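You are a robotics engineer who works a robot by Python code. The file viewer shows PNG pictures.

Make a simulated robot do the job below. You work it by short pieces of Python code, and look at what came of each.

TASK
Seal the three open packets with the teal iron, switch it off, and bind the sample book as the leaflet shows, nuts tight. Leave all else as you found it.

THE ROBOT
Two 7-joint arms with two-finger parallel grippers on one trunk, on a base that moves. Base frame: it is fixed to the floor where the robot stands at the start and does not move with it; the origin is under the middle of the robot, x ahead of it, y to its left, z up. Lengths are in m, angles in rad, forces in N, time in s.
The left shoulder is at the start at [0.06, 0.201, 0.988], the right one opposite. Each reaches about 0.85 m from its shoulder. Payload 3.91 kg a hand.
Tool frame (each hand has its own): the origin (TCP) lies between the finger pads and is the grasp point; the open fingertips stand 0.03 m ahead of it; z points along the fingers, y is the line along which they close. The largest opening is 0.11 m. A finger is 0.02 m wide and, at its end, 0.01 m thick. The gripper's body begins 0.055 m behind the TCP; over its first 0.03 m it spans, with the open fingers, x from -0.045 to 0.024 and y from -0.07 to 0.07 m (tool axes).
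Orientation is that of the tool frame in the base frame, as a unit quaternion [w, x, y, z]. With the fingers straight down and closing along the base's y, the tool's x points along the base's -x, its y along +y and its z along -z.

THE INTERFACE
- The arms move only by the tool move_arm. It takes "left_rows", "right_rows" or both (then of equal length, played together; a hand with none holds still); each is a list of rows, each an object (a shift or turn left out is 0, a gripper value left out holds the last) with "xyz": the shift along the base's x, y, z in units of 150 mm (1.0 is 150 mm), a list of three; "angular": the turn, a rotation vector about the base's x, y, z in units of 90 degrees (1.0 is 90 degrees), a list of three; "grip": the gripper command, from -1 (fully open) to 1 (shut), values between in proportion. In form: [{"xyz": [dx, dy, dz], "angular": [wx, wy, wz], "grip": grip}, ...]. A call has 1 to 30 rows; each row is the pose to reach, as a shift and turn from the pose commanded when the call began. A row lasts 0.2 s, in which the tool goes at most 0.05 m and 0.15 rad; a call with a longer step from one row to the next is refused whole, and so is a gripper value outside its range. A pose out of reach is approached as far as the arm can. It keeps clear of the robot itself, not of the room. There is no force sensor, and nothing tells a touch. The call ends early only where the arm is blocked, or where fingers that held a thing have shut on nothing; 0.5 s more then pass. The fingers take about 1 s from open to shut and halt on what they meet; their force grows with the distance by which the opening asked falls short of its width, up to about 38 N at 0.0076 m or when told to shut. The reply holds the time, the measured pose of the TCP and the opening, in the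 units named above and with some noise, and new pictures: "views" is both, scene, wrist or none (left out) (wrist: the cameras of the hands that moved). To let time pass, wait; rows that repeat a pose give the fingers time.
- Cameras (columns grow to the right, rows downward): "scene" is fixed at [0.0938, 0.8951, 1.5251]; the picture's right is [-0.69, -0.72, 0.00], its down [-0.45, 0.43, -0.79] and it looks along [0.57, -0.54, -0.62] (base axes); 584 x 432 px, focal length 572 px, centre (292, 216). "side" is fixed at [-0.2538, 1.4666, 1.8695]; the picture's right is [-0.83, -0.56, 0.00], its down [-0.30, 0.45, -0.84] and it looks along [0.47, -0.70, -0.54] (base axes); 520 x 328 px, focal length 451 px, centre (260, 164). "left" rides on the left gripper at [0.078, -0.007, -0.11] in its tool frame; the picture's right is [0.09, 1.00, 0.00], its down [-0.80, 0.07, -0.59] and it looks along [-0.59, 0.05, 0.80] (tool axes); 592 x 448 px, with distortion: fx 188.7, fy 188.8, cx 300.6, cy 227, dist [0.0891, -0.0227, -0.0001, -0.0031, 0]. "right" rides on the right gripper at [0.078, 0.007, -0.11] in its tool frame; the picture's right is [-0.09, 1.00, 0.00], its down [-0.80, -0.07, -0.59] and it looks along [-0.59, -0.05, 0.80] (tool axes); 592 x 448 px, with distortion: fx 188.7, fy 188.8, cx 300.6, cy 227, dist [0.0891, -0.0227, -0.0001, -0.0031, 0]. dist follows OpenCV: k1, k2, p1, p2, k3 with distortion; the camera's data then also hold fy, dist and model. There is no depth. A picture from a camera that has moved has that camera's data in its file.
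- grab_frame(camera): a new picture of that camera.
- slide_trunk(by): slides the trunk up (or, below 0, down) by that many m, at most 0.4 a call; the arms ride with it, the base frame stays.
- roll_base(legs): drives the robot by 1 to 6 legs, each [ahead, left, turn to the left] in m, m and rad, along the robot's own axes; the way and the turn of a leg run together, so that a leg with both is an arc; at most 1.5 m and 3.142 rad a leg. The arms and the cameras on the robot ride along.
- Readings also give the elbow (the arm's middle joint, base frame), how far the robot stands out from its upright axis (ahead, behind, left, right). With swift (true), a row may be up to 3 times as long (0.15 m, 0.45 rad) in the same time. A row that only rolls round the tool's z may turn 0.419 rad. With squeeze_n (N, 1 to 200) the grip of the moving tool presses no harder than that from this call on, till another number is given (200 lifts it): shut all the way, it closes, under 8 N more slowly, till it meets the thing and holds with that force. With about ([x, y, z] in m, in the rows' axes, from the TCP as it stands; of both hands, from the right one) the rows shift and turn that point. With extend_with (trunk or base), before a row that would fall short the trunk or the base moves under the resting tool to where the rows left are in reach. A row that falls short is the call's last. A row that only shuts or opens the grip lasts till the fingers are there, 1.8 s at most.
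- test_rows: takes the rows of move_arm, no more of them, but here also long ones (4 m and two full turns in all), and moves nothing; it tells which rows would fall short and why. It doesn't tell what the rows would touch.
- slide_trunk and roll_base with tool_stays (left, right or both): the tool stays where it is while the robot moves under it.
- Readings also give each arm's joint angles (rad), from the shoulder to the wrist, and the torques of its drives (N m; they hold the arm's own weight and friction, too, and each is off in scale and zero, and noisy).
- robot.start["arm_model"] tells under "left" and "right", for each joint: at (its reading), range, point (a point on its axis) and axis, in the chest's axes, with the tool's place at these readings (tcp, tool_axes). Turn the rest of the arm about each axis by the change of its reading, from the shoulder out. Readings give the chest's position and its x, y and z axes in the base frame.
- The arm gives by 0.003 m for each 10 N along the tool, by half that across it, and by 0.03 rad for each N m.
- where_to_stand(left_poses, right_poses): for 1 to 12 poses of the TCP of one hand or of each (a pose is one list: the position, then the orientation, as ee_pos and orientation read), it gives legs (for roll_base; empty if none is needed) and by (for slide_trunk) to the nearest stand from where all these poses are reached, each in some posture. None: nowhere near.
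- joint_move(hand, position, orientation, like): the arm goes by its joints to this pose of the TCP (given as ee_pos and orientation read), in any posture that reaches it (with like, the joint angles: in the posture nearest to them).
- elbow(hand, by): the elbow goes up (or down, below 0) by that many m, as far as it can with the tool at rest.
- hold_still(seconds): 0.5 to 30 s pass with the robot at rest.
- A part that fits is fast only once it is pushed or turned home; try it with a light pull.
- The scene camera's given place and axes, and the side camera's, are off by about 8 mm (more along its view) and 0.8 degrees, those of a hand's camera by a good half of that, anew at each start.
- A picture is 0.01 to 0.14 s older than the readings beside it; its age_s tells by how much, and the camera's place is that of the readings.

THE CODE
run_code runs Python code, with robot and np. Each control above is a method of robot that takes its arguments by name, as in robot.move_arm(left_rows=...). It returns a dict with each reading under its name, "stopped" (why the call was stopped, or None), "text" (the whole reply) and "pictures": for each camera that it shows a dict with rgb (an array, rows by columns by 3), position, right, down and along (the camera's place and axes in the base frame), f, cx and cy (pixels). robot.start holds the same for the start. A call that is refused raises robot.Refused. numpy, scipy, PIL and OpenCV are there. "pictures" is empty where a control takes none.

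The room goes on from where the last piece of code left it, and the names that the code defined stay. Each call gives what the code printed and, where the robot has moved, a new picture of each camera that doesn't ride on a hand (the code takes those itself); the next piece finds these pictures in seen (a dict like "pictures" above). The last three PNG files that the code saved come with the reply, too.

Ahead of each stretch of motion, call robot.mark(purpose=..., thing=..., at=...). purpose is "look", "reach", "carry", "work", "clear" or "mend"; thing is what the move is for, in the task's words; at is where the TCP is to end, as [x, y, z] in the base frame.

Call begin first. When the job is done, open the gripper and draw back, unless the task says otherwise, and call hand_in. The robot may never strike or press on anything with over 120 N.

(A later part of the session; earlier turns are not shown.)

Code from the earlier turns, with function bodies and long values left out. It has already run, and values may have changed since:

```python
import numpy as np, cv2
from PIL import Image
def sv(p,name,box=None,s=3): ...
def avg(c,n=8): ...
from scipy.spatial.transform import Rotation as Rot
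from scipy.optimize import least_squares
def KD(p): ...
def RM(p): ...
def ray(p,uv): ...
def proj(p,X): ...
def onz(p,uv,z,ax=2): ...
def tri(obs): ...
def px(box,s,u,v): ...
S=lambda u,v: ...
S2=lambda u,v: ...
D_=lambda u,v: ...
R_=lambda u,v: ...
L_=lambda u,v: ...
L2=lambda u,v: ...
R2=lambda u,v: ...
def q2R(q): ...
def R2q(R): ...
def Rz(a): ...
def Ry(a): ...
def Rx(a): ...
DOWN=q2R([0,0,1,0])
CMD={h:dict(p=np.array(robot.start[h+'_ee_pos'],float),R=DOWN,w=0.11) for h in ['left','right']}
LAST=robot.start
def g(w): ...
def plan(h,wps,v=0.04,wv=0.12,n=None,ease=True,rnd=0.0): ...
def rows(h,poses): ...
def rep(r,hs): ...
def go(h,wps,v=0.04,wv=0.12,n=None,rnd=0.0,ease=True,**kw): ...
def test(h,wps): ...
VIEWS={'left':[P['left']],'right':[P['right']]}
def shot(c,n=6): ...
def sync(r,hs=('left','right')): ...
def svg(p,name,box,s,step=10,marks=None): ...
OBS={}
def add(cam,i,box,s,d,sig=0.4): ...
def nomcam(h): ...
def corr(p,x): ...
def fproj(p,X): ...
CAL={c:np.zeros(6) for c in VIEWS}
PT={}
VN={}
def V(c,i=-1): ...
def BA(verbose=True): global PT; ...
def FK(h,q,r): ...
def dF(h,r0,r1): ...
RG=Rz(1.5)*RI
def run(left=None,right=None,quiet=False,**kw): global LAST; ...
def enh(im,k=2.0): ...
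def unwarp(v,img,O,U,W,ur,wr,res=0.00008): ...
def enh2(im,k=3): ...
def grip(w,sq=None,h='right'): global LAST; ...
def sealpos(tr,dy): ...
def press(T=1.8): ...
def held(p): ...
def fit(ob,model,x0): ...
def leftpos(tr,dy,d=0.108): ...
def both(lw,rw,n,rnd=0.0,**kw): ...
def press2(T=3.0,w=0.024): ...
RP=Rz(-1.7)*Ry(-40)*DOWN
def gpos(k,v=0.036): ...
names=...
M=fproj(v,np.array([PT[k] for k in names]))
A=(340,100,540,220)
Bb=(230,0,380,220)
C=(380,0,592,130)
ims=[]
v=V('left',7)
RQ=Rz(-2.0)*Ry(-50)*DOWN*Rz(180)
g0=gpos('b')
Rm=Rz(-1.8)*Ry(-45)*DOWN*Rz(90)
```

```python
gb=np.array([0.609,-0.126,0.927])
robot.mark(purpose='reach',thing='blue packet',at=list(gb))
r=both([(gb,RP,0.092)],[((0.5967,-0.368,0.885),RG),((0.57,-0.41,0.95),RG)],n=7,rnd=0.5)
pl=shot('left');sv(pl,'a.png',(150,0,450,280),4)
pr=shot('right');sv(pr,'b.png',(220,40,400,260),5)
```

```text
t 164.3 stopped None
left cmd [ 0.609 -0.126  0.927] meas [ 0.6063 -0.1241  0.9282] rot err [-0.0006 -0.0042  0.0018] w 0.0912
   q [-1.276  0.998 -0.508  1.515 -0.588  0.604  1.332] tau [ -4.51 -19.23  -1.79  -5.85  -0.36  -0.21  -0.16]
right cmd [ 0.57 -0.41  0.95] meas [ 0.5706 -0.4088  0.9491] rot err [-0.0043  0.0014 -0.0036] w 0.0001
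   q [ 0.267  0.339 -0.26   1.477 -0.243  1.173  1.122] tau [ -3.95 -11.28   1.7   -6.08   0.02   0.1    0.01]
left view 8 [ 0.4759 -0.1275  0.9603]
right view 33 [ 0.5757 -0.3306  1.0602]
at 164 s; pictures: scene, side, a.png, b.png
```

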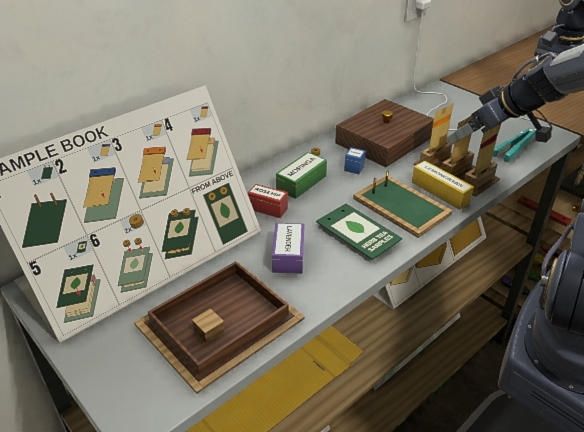

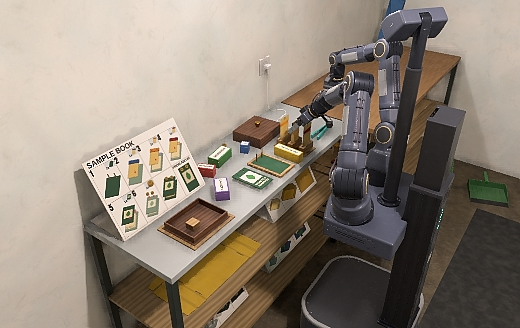

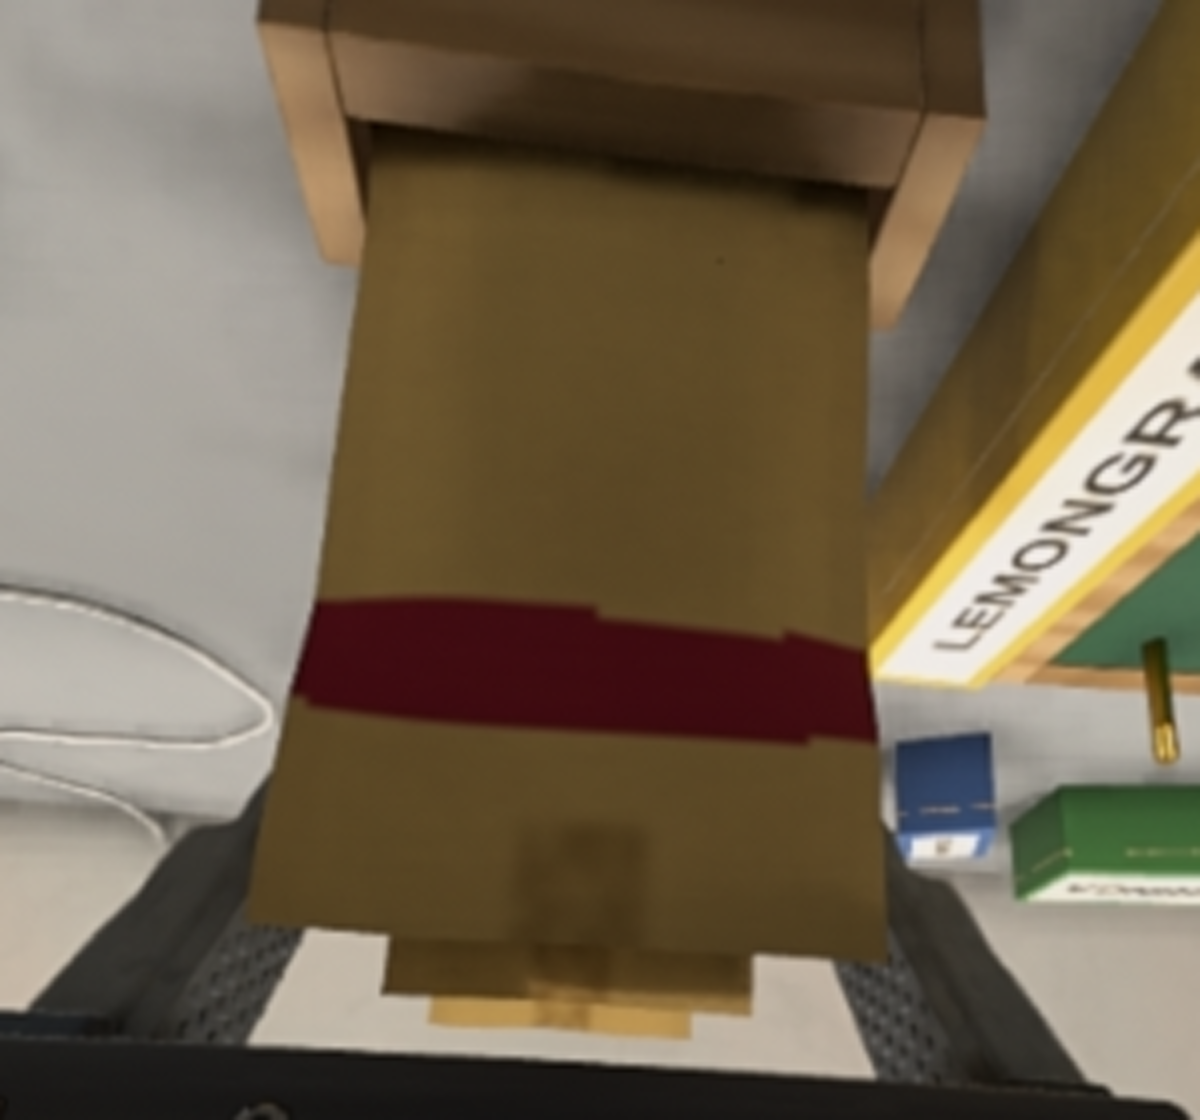

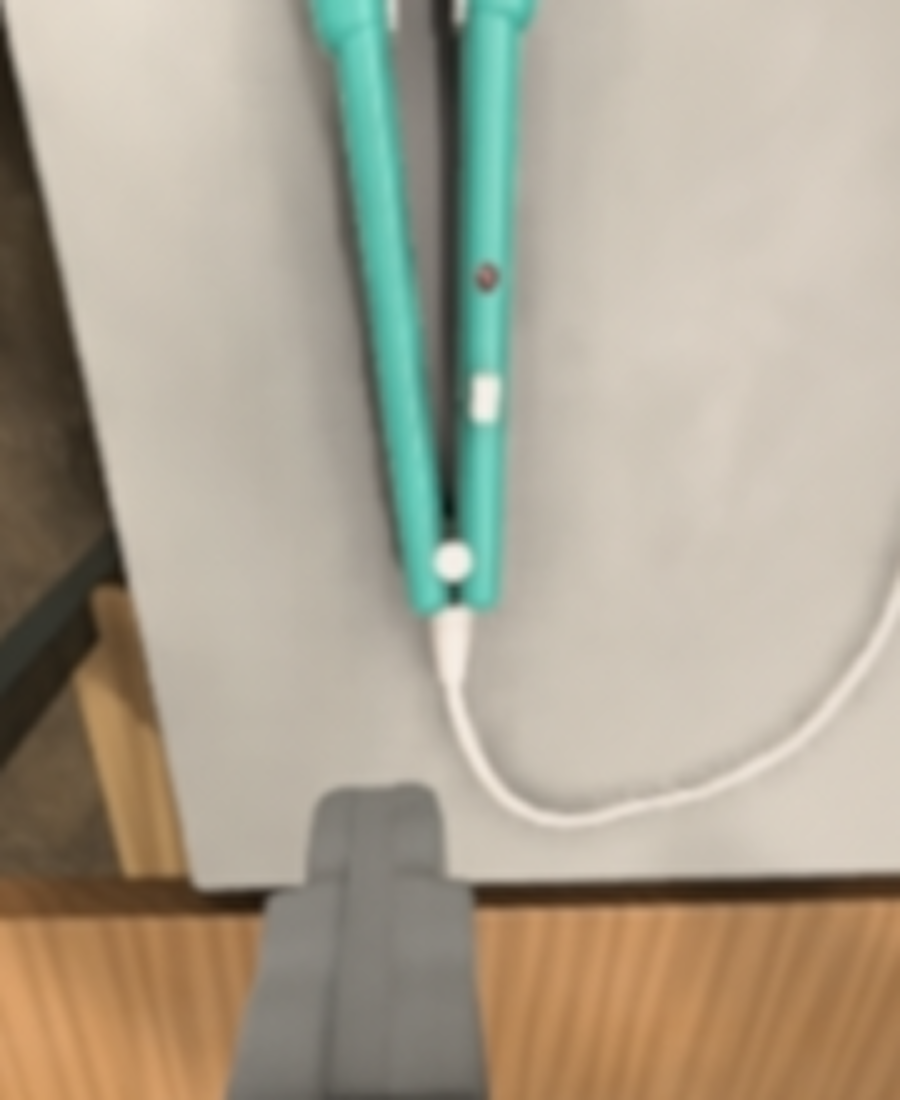

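```python
v=V('right');B=(220,40,400,260)
print(onz(v,px(B,5,485,398),0.827),onz(v,px(B,5,487,277),0.8232),onz(v,px(B,5,453,562),0.823))
A=(150,0,450,280)
for k in ['rTL','rTR','bTL','bTR','oTL','oTR']: PT[k+'2']=PT[k].copy()
add('left',7,Bb,5,dict(rTR2=(117,755),rTL2=(546,796),bTR2=(172,922),bTL2=(478,951),oTR2=(193,1022),oTL2=(434,1039)))
add('left',8,A,4,dict(rTR2=(248,922),rTL2=(889,961),bTR2=(383,994),bTL2=(753,1015),oTR2=(429,1024),oTL2=(692,1038),sNR=(258,20),sNL=(986,120),pRb=(1154,645,0.6),pRt=(1167,756,0.6)))
BA(['pRb','pLb','pRt','pLt','rTL2','rTR2','bTL2','bTR2','oTL2','oTR2'])
TL=corr(nomcam('left'),CAL['left'])
def tool(X,r=None,h='left'):
    r=r or LAST;return q2R(r[h+'_orientation']).inv().apply(np.array(X)-r[h+'_ee_pos'])
def intool(X,v,T=None):
    T=T or TL
    return (np.atleast_2d(X)-v['position'])@RM(v).T@RM(T)+T['position']
v=V('left',8)
print(intool([PT['bTL2'],PT['bTR2']],v))
```

```text
[ 0.5931 -0.36    0.827 ] [ 0.5939 -0.3402  0.8232] [ 0.5854 -0.393   0.823 ]
screws,tips [ 0.0235  0.0456  0.025  -0.066   0.0095  0.0559  0.0282]
left [-0.0072 -0.0027 -0.0019  0.0037 -0.0001  0.0065] +- [0.002  0.0014 0.0012 0.0002 0.0007 0.0007]
right [-0.0026  0.006   0.0058  0.0048 -0.0028  0.0003] +- [0.0018 0.0015 0.0013 0.0003 0.0007 0.0007]
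scene [ 0.0042 -0.0069  0.0002 -0.0107 -0.0054 -0.0083] +- [0.0028 0.0023 0.0016 0.0028 0.0033 0.0035]
side [ 0.0018 -0.0048  0.0019 -0.0037  0.0009  0.0004] +- [0.0036 0.0037 0.0049 0.0072 0.007  0.0067]
{('left', 0): 0.24, ('left', 1): 0.31, ('left', 7): 0.24, ('left', 8): 0.16, ('right', 0): 0.43, ('right', 1): 0.3, ('right', 2): 0.15, ('right', 3): 0.15, ('right', 13): 0.42, ('right', 14): 0.26, ('scene', 0): 0.28, ('side', 0): 0.31, 'left': 0.24, 'right': 0.23}
  out ('right', 0) wc [-1.2298  1.1395]
  out ('right', 1) rTR [-1.5185 -0.3611]
  out ('right', 13) rTR [-0.2898 -1.2277]
  out ('scene', 0) lNL [0.2888 1.3472]
pRb [0.6914 0.0468 0.8134] [0.0008 0.0007 0.0011]
pLb [0.6928 0.087  0.8134] [0.0009 0.0007 0.0011]
pRt [0.6916 0.0471 0.851 ] [0.0008 0.0007 0.0011]
pLt [0.6931 0.0874 0.851 ] [0.0008 0.0007 0.0011]
rTR2 [ 0.5635 -0.1592  0.9433] [0.0012 0.0006 0.0011]
rTL2 [ 0.5661 -0.0889  0.9427] [0.0012 0.0005 0.0011]
bTR2 [ 0.6209 -0.159   0.9437] [0.002  0.0006 0.0011]
bTL2 [ 0.6256 -0.0904  0.943 ] [0.002  0.0006 0.0011]
oTR2 [ 0.6837 -0.1623  0.9437] [0.0031 0.0008 0.0012]
oTL2 [ 0.6846 -0.0931  0.9434] [0.0031 0.0007 0.0012]
[[-0.0236  0.0347 -0.0003]
 [-0.0219 -0.034  -0.0025]]
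at 164 s; pictures: none, as the robot has not moved
```

```python
robot.mark(purpose='reach',thing='blue packet',at=list(gb))
r=grip(0.060,8,'left')
pl=avg('left',4);sv(pl,'a.png',(150,100,450,280),4)
ps=avg('scene',4);sv(ps,'b.png',(400,70,540,220),6)
```

```text
grip 0.06 8 -> 0.0688 t 166.3
at 166 s; pictures: scene, side, a.png, b.png
```

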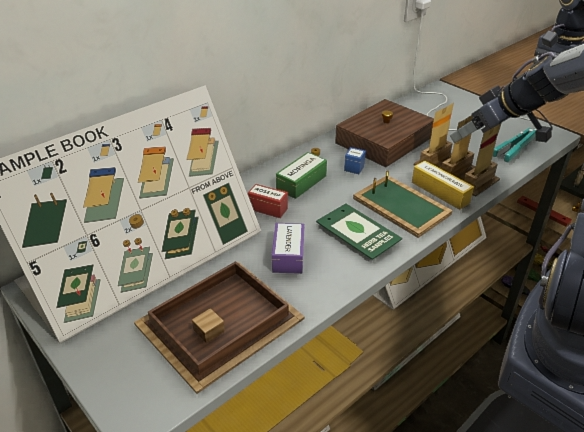

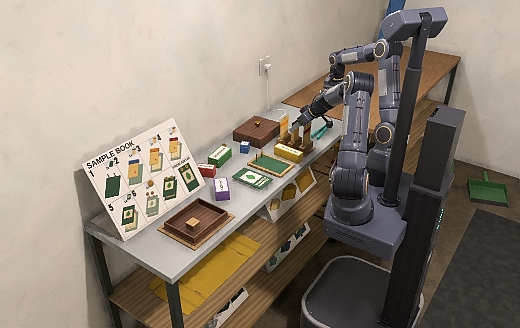

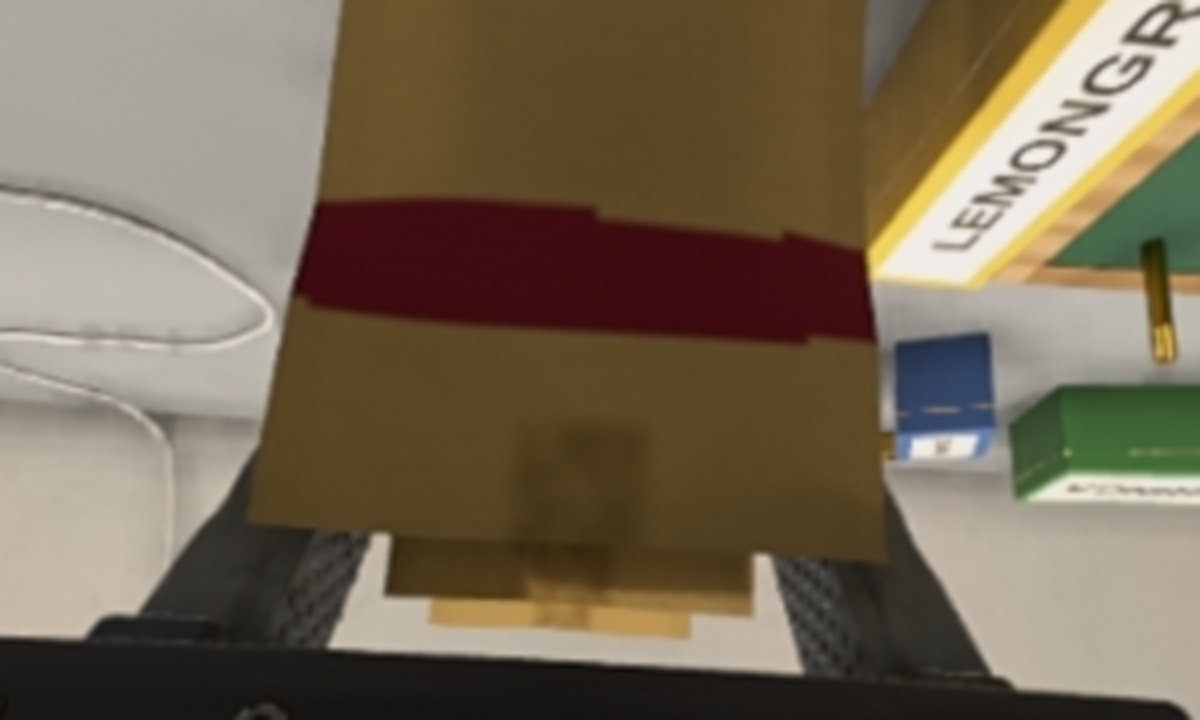

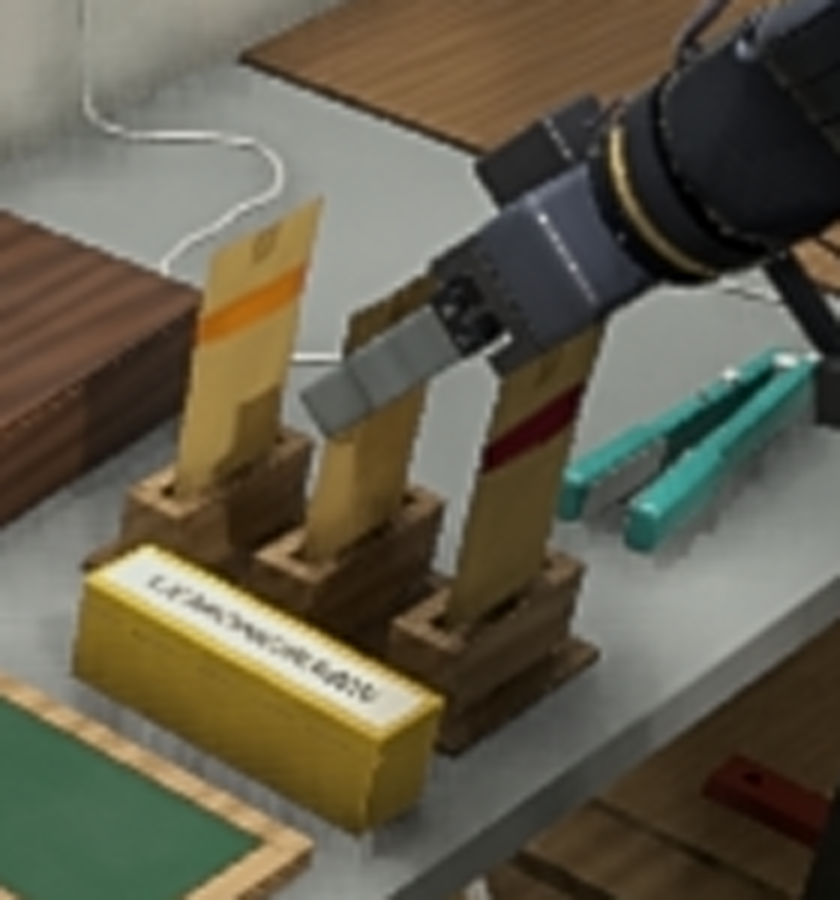

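```python
robot.mark(purpose='carry',thing='blue packet',at=[0.58,0.07,0.835])
r0=LAST
r=go('left',[(gb+[0,0,0.07],RP)],n=6)
print(dF('left',r0,r))
pl=shot('left');sv(pl,'a.png',(150,0,450,280),4)
ps=shot('scene');sv(ps,'b.png',(400,60,540,210),6)
```

```text
t 167.9 stopped None
left cmd [ 0.609 -0.126  0.997] meas [ 0.6068 -0.1243  0.9981] rot err [ 0.0001 -0.0023 -0.0001] w 0.0686
   q [-1.264  0.885 -0.469  1.426 -0.557  0.775  1.206] tau [ -4.89 -18.17  -1.33  -6.84  -0.4   -0.23  -0.11]
[ 0.9274 -2.0028 -0.4963]
left view 9 [ 0.4763 -0.1261  1.0318]
scene view 1 [0.0938 0.8951 1.5251]
at 168 s; pictures: scene, side, a.png, b.png
```

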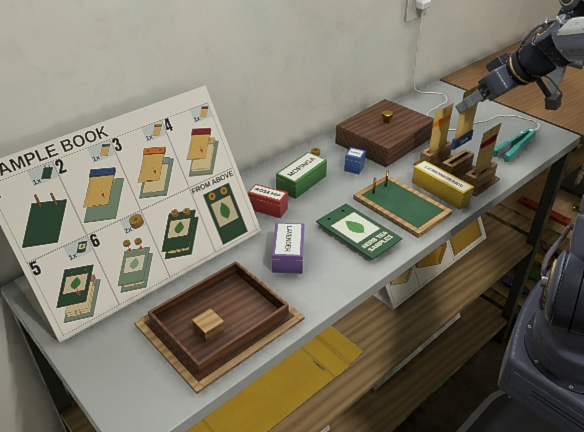

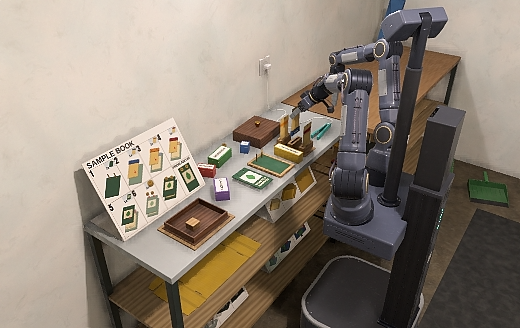

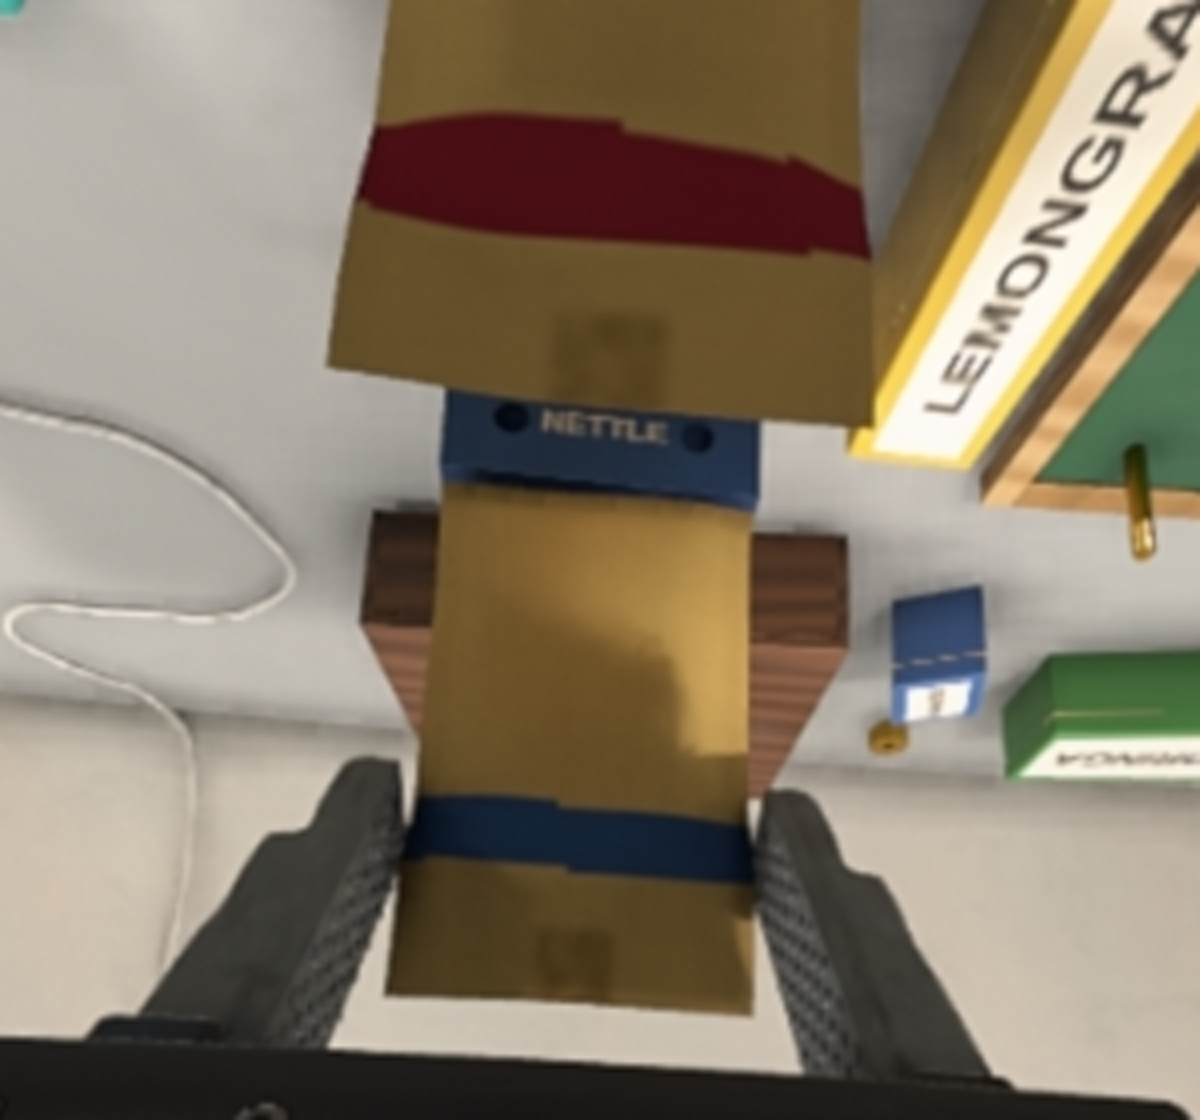

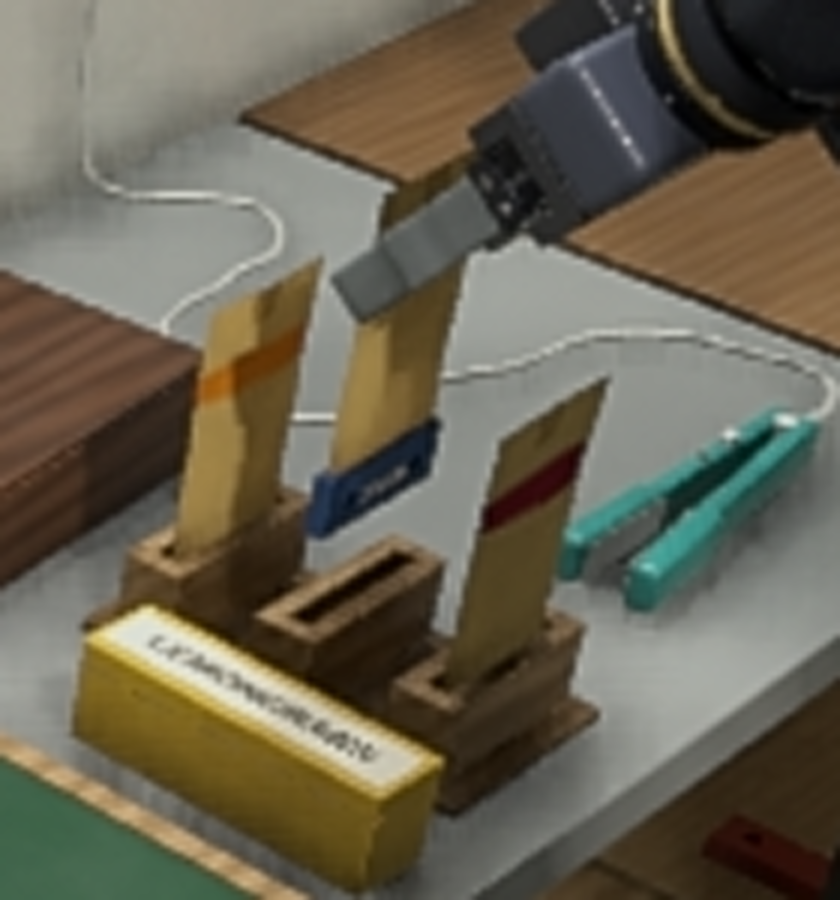

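```python
A=(150,0,450,280)
def pair(T,uv1,uv2,d):
    # two points at the same tool x,z, d apart along tool y
    f=lambda x:np.r_[fproj(T,x+[0,-d/2,0])[0]-uv1,fproj(T,x+[0,d/2,0])[0]-uv2]
    r=least_squares(f,np.array([0.05,0,0.09]));return r.x,np.round(r.fun,2)
print(pair(TL,px(A,4,511,418),px(A,4,697,437),0.040))
print(pair(TL,px(A,4,385,994),px(A,4,754,1015),0.070))
print(pair(TL,px(A,4,442,463),px(A,4,759,498),0.070))
H0=np.array([0,0,0.025])+0.092*np.array([0.643,0,0.766])+0.0035*np.array([0.766,0,-0.643]);print(H0)
vs=V('scene',1);vl=V('left',9)
X,e=tri([(vs,px((400,60),6,355,497)),(vl,px(A,4,697,437))]);print(X,e,intool(X,vl))
X,e=tri([(vs,px((400,60),6,326,483)),(vl,px(A,4,759,498))]);print(X,e,intool(X,vl))
sv(ps,'b.png',(440,115,485,160),20)
```

```text
(array([ 0.06  , -0.0005,  0.0909]), array([ 0.03, -0.21, -0.02,  0.22]))
(array([-0.0249,  0.0003,  0.001 ]), array([ 0.01, -0.16, -0.01,  0.17]))
(array([ 0.0505, -0.0001,  0.0886]), array([-0.02,  0.14,  0.01, -0.15]))
[0.0618 0.     0.0932]
[ 0.6199 -0.1042  0.8905] [ 0.  0. -0.  0.] [[0.0602 0.0194 0.0899]]
[ 0.6244 -0.0895  0.9002] [ 0.1  0.1 -0.   0. ] [[0.0508 0.0342 0.0851]]
at 168 s; pictures: b.png
```

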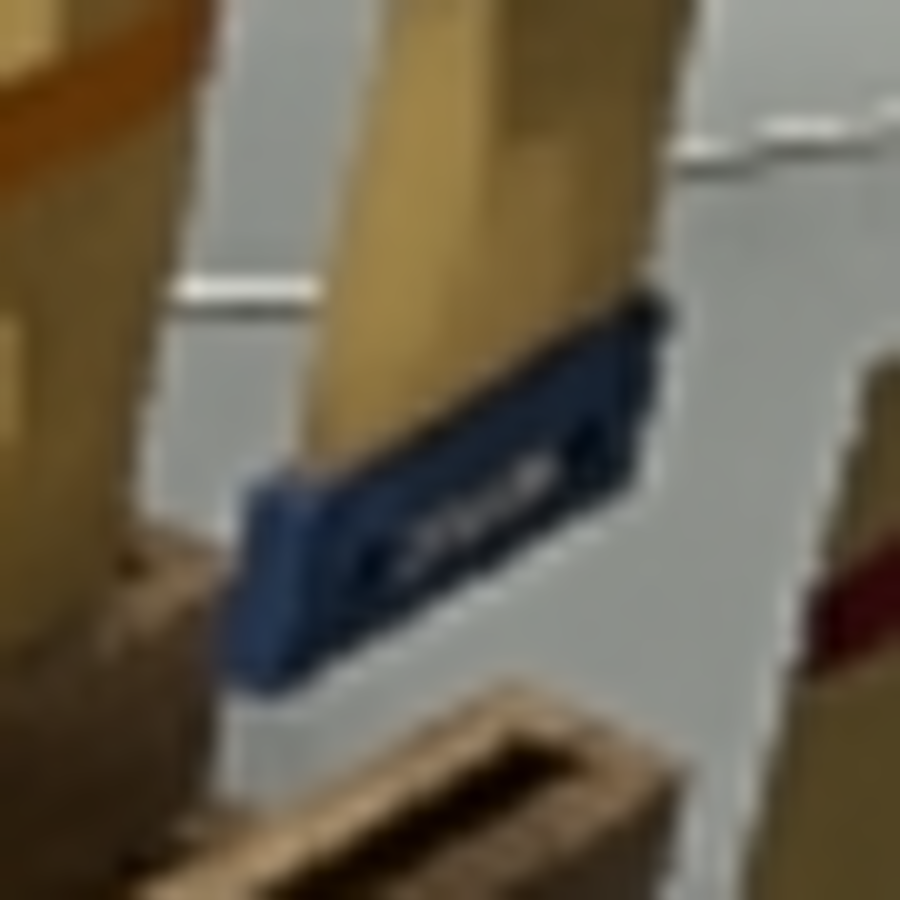

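```python
HB=np.array([0.060,-0.0005,0.0905]);ud=np.array([0.643,0,0.766]);un=np.array([0.766,0,-0.643])
PC=(PT['pRt']+PT['pLt'])/2;print(PC,np.degrees(np.arctan2(*(PT['pLt']-PT['pRt'])[[0,1]])))
PK=np.array([HB+a*ud+b*un+[0,c,0] for a in np.linspace(-0.125,0.014,12) for b in (0,-0.008) for c in np.linspace(-0.035,0.035,7)])
BOX=dict(lem=([0.53,-0.058,0.8],[0.675,-0.008,0.848]),posts=([0.688,0.043,0.8],[0.697,0.091,0.852]),orange=([0.68,-0.164,0.8],[0.689,-0.092,0.944]),red=([0.56,-0.161,0.8],[0.569,-0.088,0.944]),rack=([0.55,-0.17,0.8],[0.70,-0.08,0.842]),wood=([0.745,-0.22,0.8],[0.9,-0.022,0.875]))
def clr(poses,pts,boxes):
    out={}
    for k in boxes:
        lo,hi=map(np.array,BOX[k]);d=[]
        for p,R,w in poses:
            X=p+R.apply(pts);d.append(np.linalg.norm(np.maximum(0,np.maximum(lo-X,X-hi)),axis=1).min())
        out[k]=(round(min(d),4),int(np.argmin(d)))
    return out
def rollpath(p0,p1,n=26,rev=False,w=None,lift=0.0):
    # Bezier from the rack (RP) to the book (RQ)
    p0=np.array(p0,float);p1=np.array(p1,float)
    c1=p0+[-0.005,0.11,lift];c2=np.array([p1[0],p1[1]-0.01,p0[2]-0.02])
    st=np.ones(n);st[0]=st[-1]=0.5;s=np.cumsum(st)/st.sum()
    if rev: s=1-s
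    out=[]
    for t in s:
        p=(1-t)**3*p0+3*(1-t)**2*t*c1+3*(1-t)*t*t*c2+t**3*p1
        out.append((p,Rz(-1.7-0.3*t)*Ry(-40-10*t)*DOWN*Rz(180*t),CMD['left']['w'] if w is None else w))
    return out
pre=PC+[-0.034,0.0012,0.008+0.006]-RQ.apply(HB);print(pre)
path=rollpath(CMD['left']['p'],pre,n=24)
print(clr(path,PK,BOX))
print(robot.test_rows(left_rows=rows('left',path))['text'])
```

```text
[0.6923 0.0673 0.851 ] 2.145063599490138
[0.5505 0.0717 0.8772]
{'lem': (np.float64(0.0189), 5), 'posts': (np.float64(0.0157), 23), 'orange': (np.float64(0.0486), 1), 'red': (np.float64(0.0303), 5), 'rack': (np.float64(0.0259), 3), 'wood': (np.float64(0.0921), 23)}
left hand would fall short: row 24 (row 24: joint 6, 7 at its end (1 is at the shoulder); short by 0.001 m and 1.588 rad; another posture of the arm reaches the last pose; with extend_with the robot looks for a place from which the rows are in reach)
at 168 s; pictures: scene, side
```

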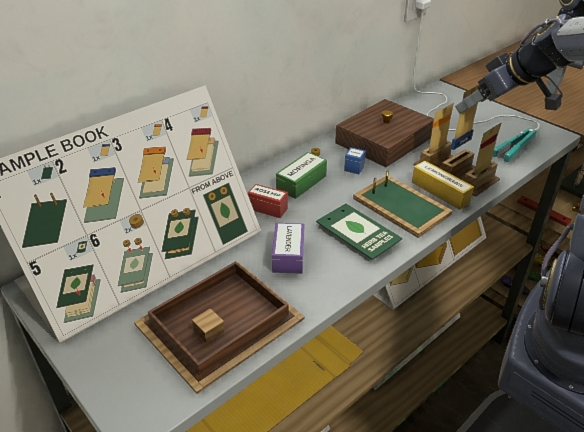

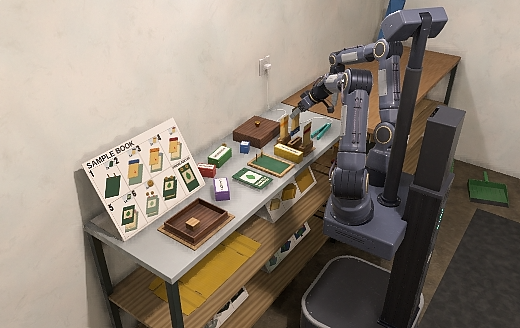

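```python
def track(h,poses,q0=None,r=None,show=4):
    r=r or LAST;q=np.array(q0 if q0 is not None else r[h+'_joint angles'],float);out=[]
    for i,(p,R,*_) in enumerate(poses):
        for it in range(30):
            t,Rt,J,pts=FK(h,q,r)
            e=np.r_[p-t,(R*Rot.from_matrix(Rt).inv()).as_rotvec()]
            if np.linalg.norm(e)<1e-5: break
            q=q+J.T@np.linalg.solve(J@J.T+1e-5*np.eye(6),e*0.7)
        out.append(q.copy())
        if show and (i%show==show-1 or i==len(poses)-1): print(i+1,np.round(q,2),'elbow',np.round(pts[3],3),'wrist',np.round(pts[5],3),round(np.linalg.norm(e),4))
    return out
qs=track('left',path)
for n in (8,12,16,20,22,23):
    print(n,robot.test_rows(left_rows=rows('left',path[:n]))['text'])
for x in (0.56,0.57,0.585):
    print(x,robot.test_rows(left_rows=rows('left',rollpath(CMD['left']['p'],[x,0.0717,0.8772],n=24)))['text'])
```

```text
4 [-1.19  0.78 -0.42  1.57 -0.72  0.71  0.8 ] elbow [0.273 0.126 1.288] wrist [ 0.468 -0.074  1.149] 0.0
8 [-1.15  0.66 -0.39  1.77 -0.92  0.64  0.41] elbow [0.268 0.165 1.303] wrist [ 0.452 -0.026  1.138] 0.0
12 [-1.14  0.57 -0.39  1.95 -1.14  0.58  0.06] elbow [0.261 0.192 1.311] wrist [0.433 0.015 1.119] 0.0
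16 [-1.14  0.54 -0.42  2.1  -1.41  0.53 -0.22] elbow [0.258 0.201 1.313] wrist [0.415 0.047 1.092] 0.0
20 [-1.14  0.6  -0.47  2.22 -1.78  0.5  -0.37] elbow [0.264 0.184 1.309] wrist [0.4   0.068 1.053] 0.0
24 [-1.1   0.73 -0.47  2.29 -2.14  0.55 -0.43] elbow [0.286 0.149 1.293] wrist [0.394 0.077 1.009] 0.0
8 every row is in reach
12 every row is in reach
16 every row is in reach
20 every row is in reach
22 every row is in reach
23 every row is in reach
0.56 left hand would fall short: row 24 (row 24: joint 6, 7 at its end (1 is at the shoulder); short by 0.002 m and 1.501 rad; another posture of the arm reaches the last pose; with extend_with the robot looks for a place from which the rows are in reach)
0.57 left hand would fall short: row 24 (row 24: joint 6, 7 at its end (1 is at the shoulder); short by 0.002 m and 1.431 rad; another posture of the arm reaches the last pose; with extend_with the robot looks for a place from which the rows are in reach)
0.585 left hand would fall short: row 24 (row 24: joint 6, 7 at its end (1 is at the shoulder); short by 0.001 m and 1.326 rad; another posture of the arm reaches the last pose; with extend_with the robot looks for a place from which the rows are in reach)
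at 168 s; pictures: scene, side
```

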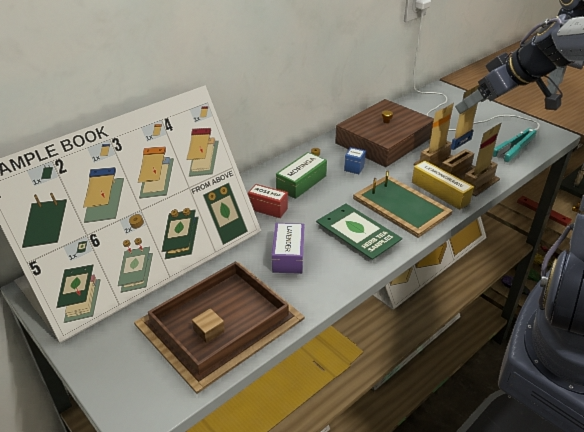

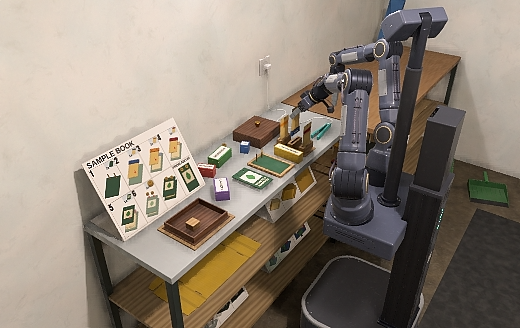

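```python
_rows0=rows
def rows(h,ps):
    out=_rows0(h,ps);prev=np.zeros(3)
    for o in out:
        a=np.array(o['angular']);n=np.linalg.norm(a)
        if n>1:
            b=a*(n-4)/n
            if np.linalg.norm(b-prev)<np.linalg.norm(a-prev): a=b
        o['angular']=[float(x) for x in a];prev=a
    return out
print(rows('left',path)[-2:])
print(robot.test_rows(left_rows=rows('left',path+[(pre+[0.034,0,0],RQ,0.06),(pre+[0.034,0,-0.045],RQ,0.06)]))['text'])
track('left',path+[(pre+[0.034,0,0],RQ,0.06),(pre+[0.034,0,-0.045],RQ,0.06)],show=25);
```

```text
[{'xyz': [-0.38957162221081515, 1.3132096794218544, -0.7558497109111844], 'angular': [1.3815940787377297, -0.050255197603396834, -1.3879176521337169]}, {'xyz': [-0.39007040555053407, 1.3181952402901813, -0.7984788747462395], 'angular': [1.4151446518428346, -0.04570891285900428, -1.4158778020104585]}]
every row is in reach
25 [-1.04  0.76 -0.49  2.19 -2.17  0.49 -0.46] elbow [0.303 0.147 1.286] wrist [0.428 0.077 1.009] 0.0
26 [-0.92  0.88 -0.39  2.19 -2.34  0.61 -0.28] elbow [0.344 0.13  1.26 ] wrist [0.428 0.077 0.964] 0.0
at 168 s; pictures: scene, side
```

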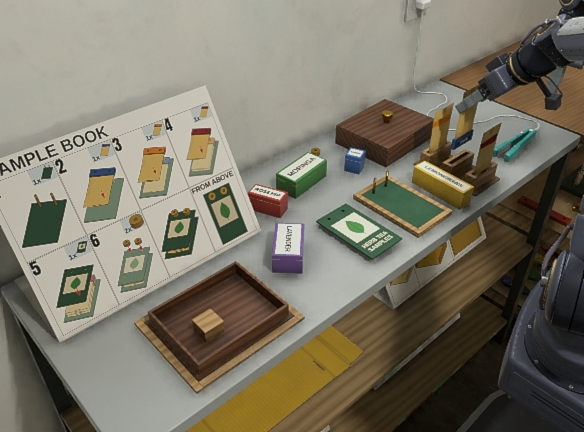

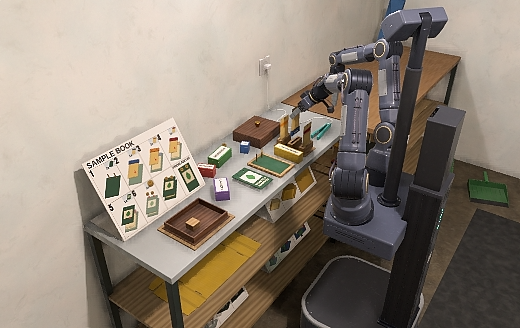

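```python
robot.mark(purpose='carry',thing='blue packet',at=[0.585,0.071,0.84])
r=run(left=path)
pl=shot('left');sv(pl,'a.png',None,2.5)
ps=shot('scene');sv(ps,'b.png',(350,120,490,240),8)
sv(pl,'c.png',(240,50,360,140),10)
```

```text
t 173.2 stopped None
left cmd [0.5505 0.0717 0.8772] meas [0.5484 0.071  0.8787] rot err [0.0028 0.0079 0.0008] w 0.0686
   q [-1.14   0.716 -0.475  2.313 -2.107  0.557 -0.436] tau [ -4.42 -10.93  -0.84  -3.31  -0.16   0.97  -0.13]
left view 10 [0.5165 0.0796 1.0095]
scene view 2 [0.0938 0.8951 1.5251]
at 173 s; pictures: scene, side, a.png, b.png, c.png
```

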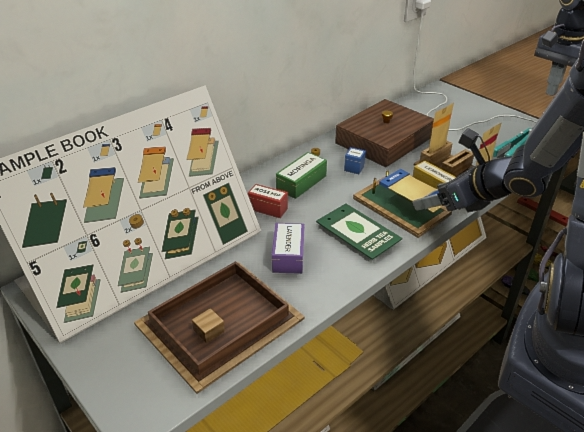

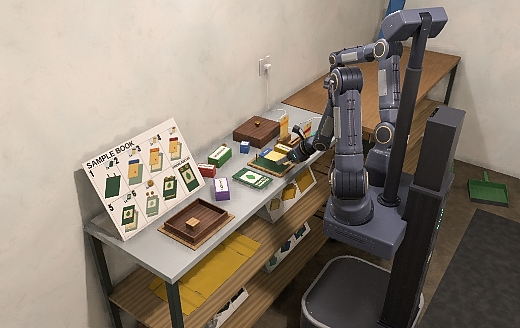

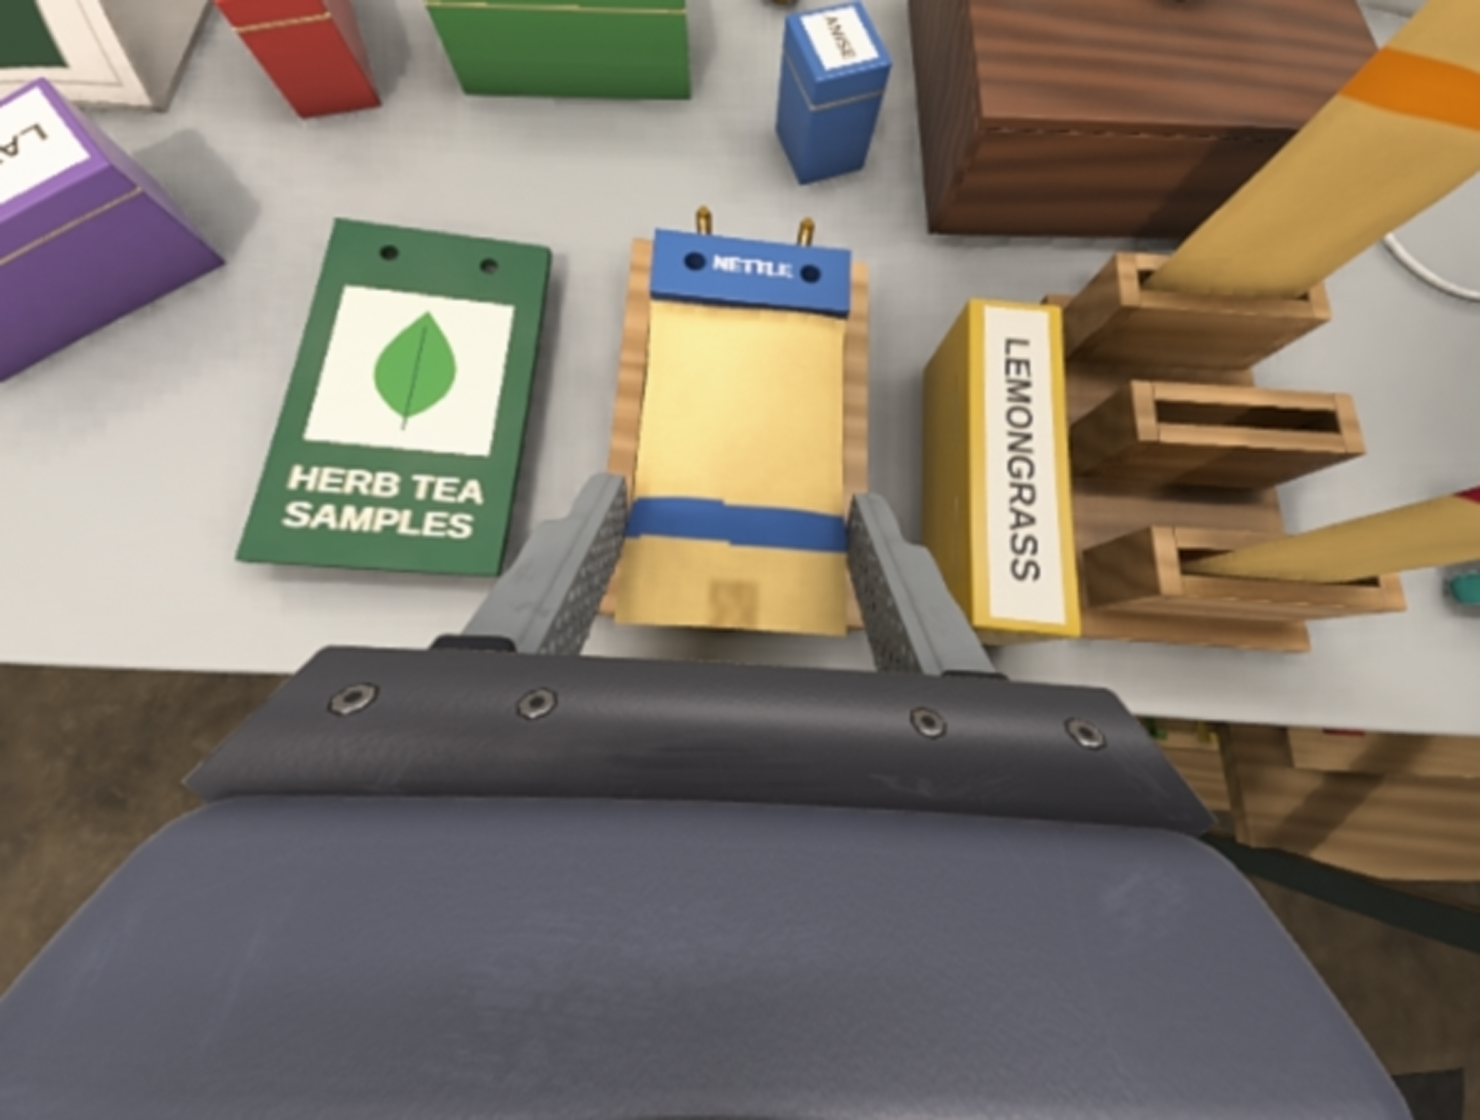

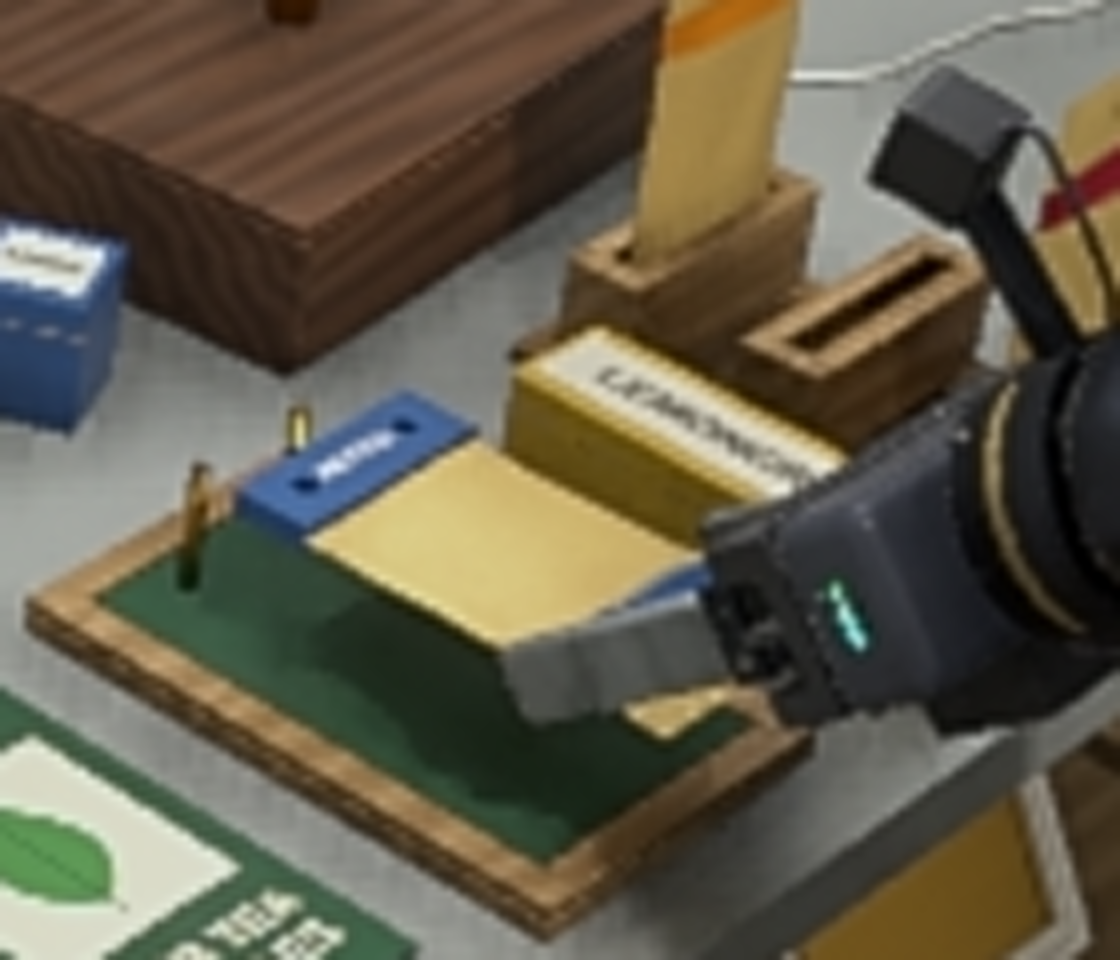

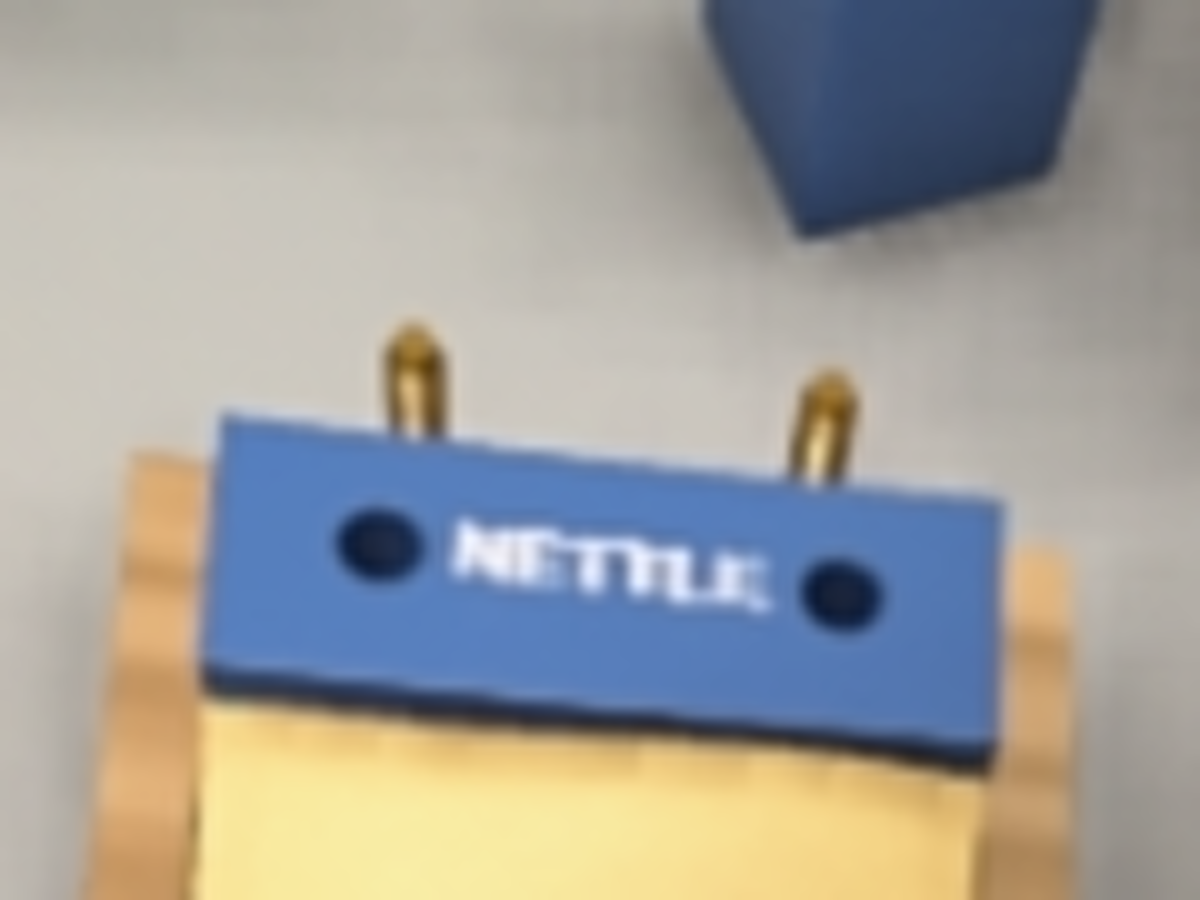

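```python
C=(240,50,360,140);S_=(350,120,490,240)
add('left',10,C,10,dict(tL=(413,329),tR=(833,374),b_hL=(379,545,0.2),b_hR=(842,596,0.2),b_fL=(221,412),b_fR=(1005,501),b_nL=(200,661),b_nR=(997,746),bFL=(132,452)))
add('scene',2,S_,8,dict(tL=(201,463),tR=(300,408),b_hL=(307,485,0.25),b_hR=(403,426,0.25),b_fL=(238,487),b_fR=(406,389),b_nR=(477,428)))
add('left',10,(0,0),2.5,dict(hL=(388.5,252.5),hR=(489,266),cFR=(551,246),cNL=(237,559),cNR=(499,573),wFL=(344,285),wFR=(515,305),wNL=(304,440),wNR=(489,456),lFL=(984,307),lFR=(1048,309),lNL=(992,618),lNR=(1067,625),boxNLb=(928,233),sNL=(1164,596),sNR=(1406,607)))
BA(['pRb','pLb','pRt','pLt','tL','tR','b_hL','b_hR','b_fL','b_fR','b_nR','hL','hR','cFR','cNL','cNR'])
v=V('left',10)
print(onz(v,px(C,10,413,329),PT['pLt'][0],0),onz(v,px(C,10,833,374),PT['pRt'][0],0))
TL=corr(nomcam('left'),CAL['left'])
print(intool([PT['b_hL'],PT['b_hR']],v));print(pair(TL,px(C,10,379,545),px(C,10,842,596),0.040),VN[('left',10)])
```

```text
screws,tips [ 0.0236  0.0455  0.025  -0.0663  0.0095  0.0559  0.028 ]
left [-0.0061 -0.0025 -0.002   0.0037 -0.      0.0064] +- [0.0015 0.0011 0.0012 0.0001 0.0005 0.0007]
right [-0.0026  0.0057  0.0055  0.0047 -0.0027  0.0001] +- [0.0017 0.0015 0.0013 0.0003 0.0005 0.0007]
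scene [ 0.0046 -0.0067 -0.0005 -0.0107 -0.0064 -0.009 ] +- [0.0027 0.0021 0.0016 0.0026 0.0031 0.0033]
side [ 0.0018 -0.0047  0.0012 -0.0039  0.0006  0.0002] +- [0.0035 0.0037 0.0049 0.0072 0.007  0.0067]
{('left', 0): 0.24, ('left', 1): 0.34, ('left', 7): 0.25, ('left', 8): 0.16, ('left', 10): 0.31, ('right', 0): 0.43, ('right', 1): 0.31, ('right', 2): 0.16, ('right', 3): 0.16, ('right', 13): 0.43, ('right', 14): 0.34, ('scene', 0): 0.32, ('scene', 2): 0.13, ('side', 0): 0.32, 'left': 0.24, 'right': 0.23}
  out ('left', 1) sNL [-1.1209 -0.0726]
  out ('right', 0) wc [-1.2323  1.0843]
  out ('right', 1) rTR [-1.5768 -0.3791]
  out ('right', 13) rTR [-0.3457 -1.2276]
  out ('scene', 0) lNL [0.2685 1.5018]
pRb [0.6916 0.0469 0.8137] [0.0008 0.0006 0.0009]
pLb [0.693  0.0871 0.8137] [0.0008 0.0006 0.0009]
pRt [0.6918 0.0471 0.8514] [0.0008 0.0006 0.0009]
pLt [0.6933 0.0875 0.8513] [0.0008 0.0006 0.0009]
cFR [0.7085 0.1579 0.8141] [0.0009 0.0007 0.001 ]
cNR [0.5578 0.1626 0.813 ] [0.0007 0.0007 0.0012]
cNL [0.56   0.2501 0.8138] [0.0007 0.0009 0.001 ]
hR [0.6957 0.182  0.8147] [0.0008 0.0007 0.0009]
hL [0.6968 0.2223 0.8147] [0.0009 0.0008 0.0009]
tL [0.6933 0.0874 0.8533] [0.0012 0.0006 0.0012]
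tR [0.6923 0.0474 0.8532] [0.0013 0.0006 0.0013]
b_hL [0.6584 0.0887 0.8644] [0.0009 0.0005 0.001 ]
b_hR [0.6581 0.0485 0.8634] [0.0009 0.0005 0.0011]
b_fL [0.6699 0.1025 0.8645] [0.0011 0.0006 0.0011]
b_fR [0.6684 0.034  0.8637] [0.0013 0.0007 0.0014]
b_nR [0.6442 0.035  0.8633] [0.0012 0.0007 0.0015]
[0.6933 0.0874 0.8533] [0.6918 0.0475 0.8538]
[[ 0.0596 -0.0205  0.0914]
 [ 0.0596  0.0197  0.0927]]
(array([ 0.0597, -0.0005,  0.0914]), array([ 0.  , -0.02, -0.  ,  0.02])) [ 0.0003 -0.0002  0.0005  0.0002  0.0001  0.0002]
at 173 s; pictures: none, as the robot has not moved
```

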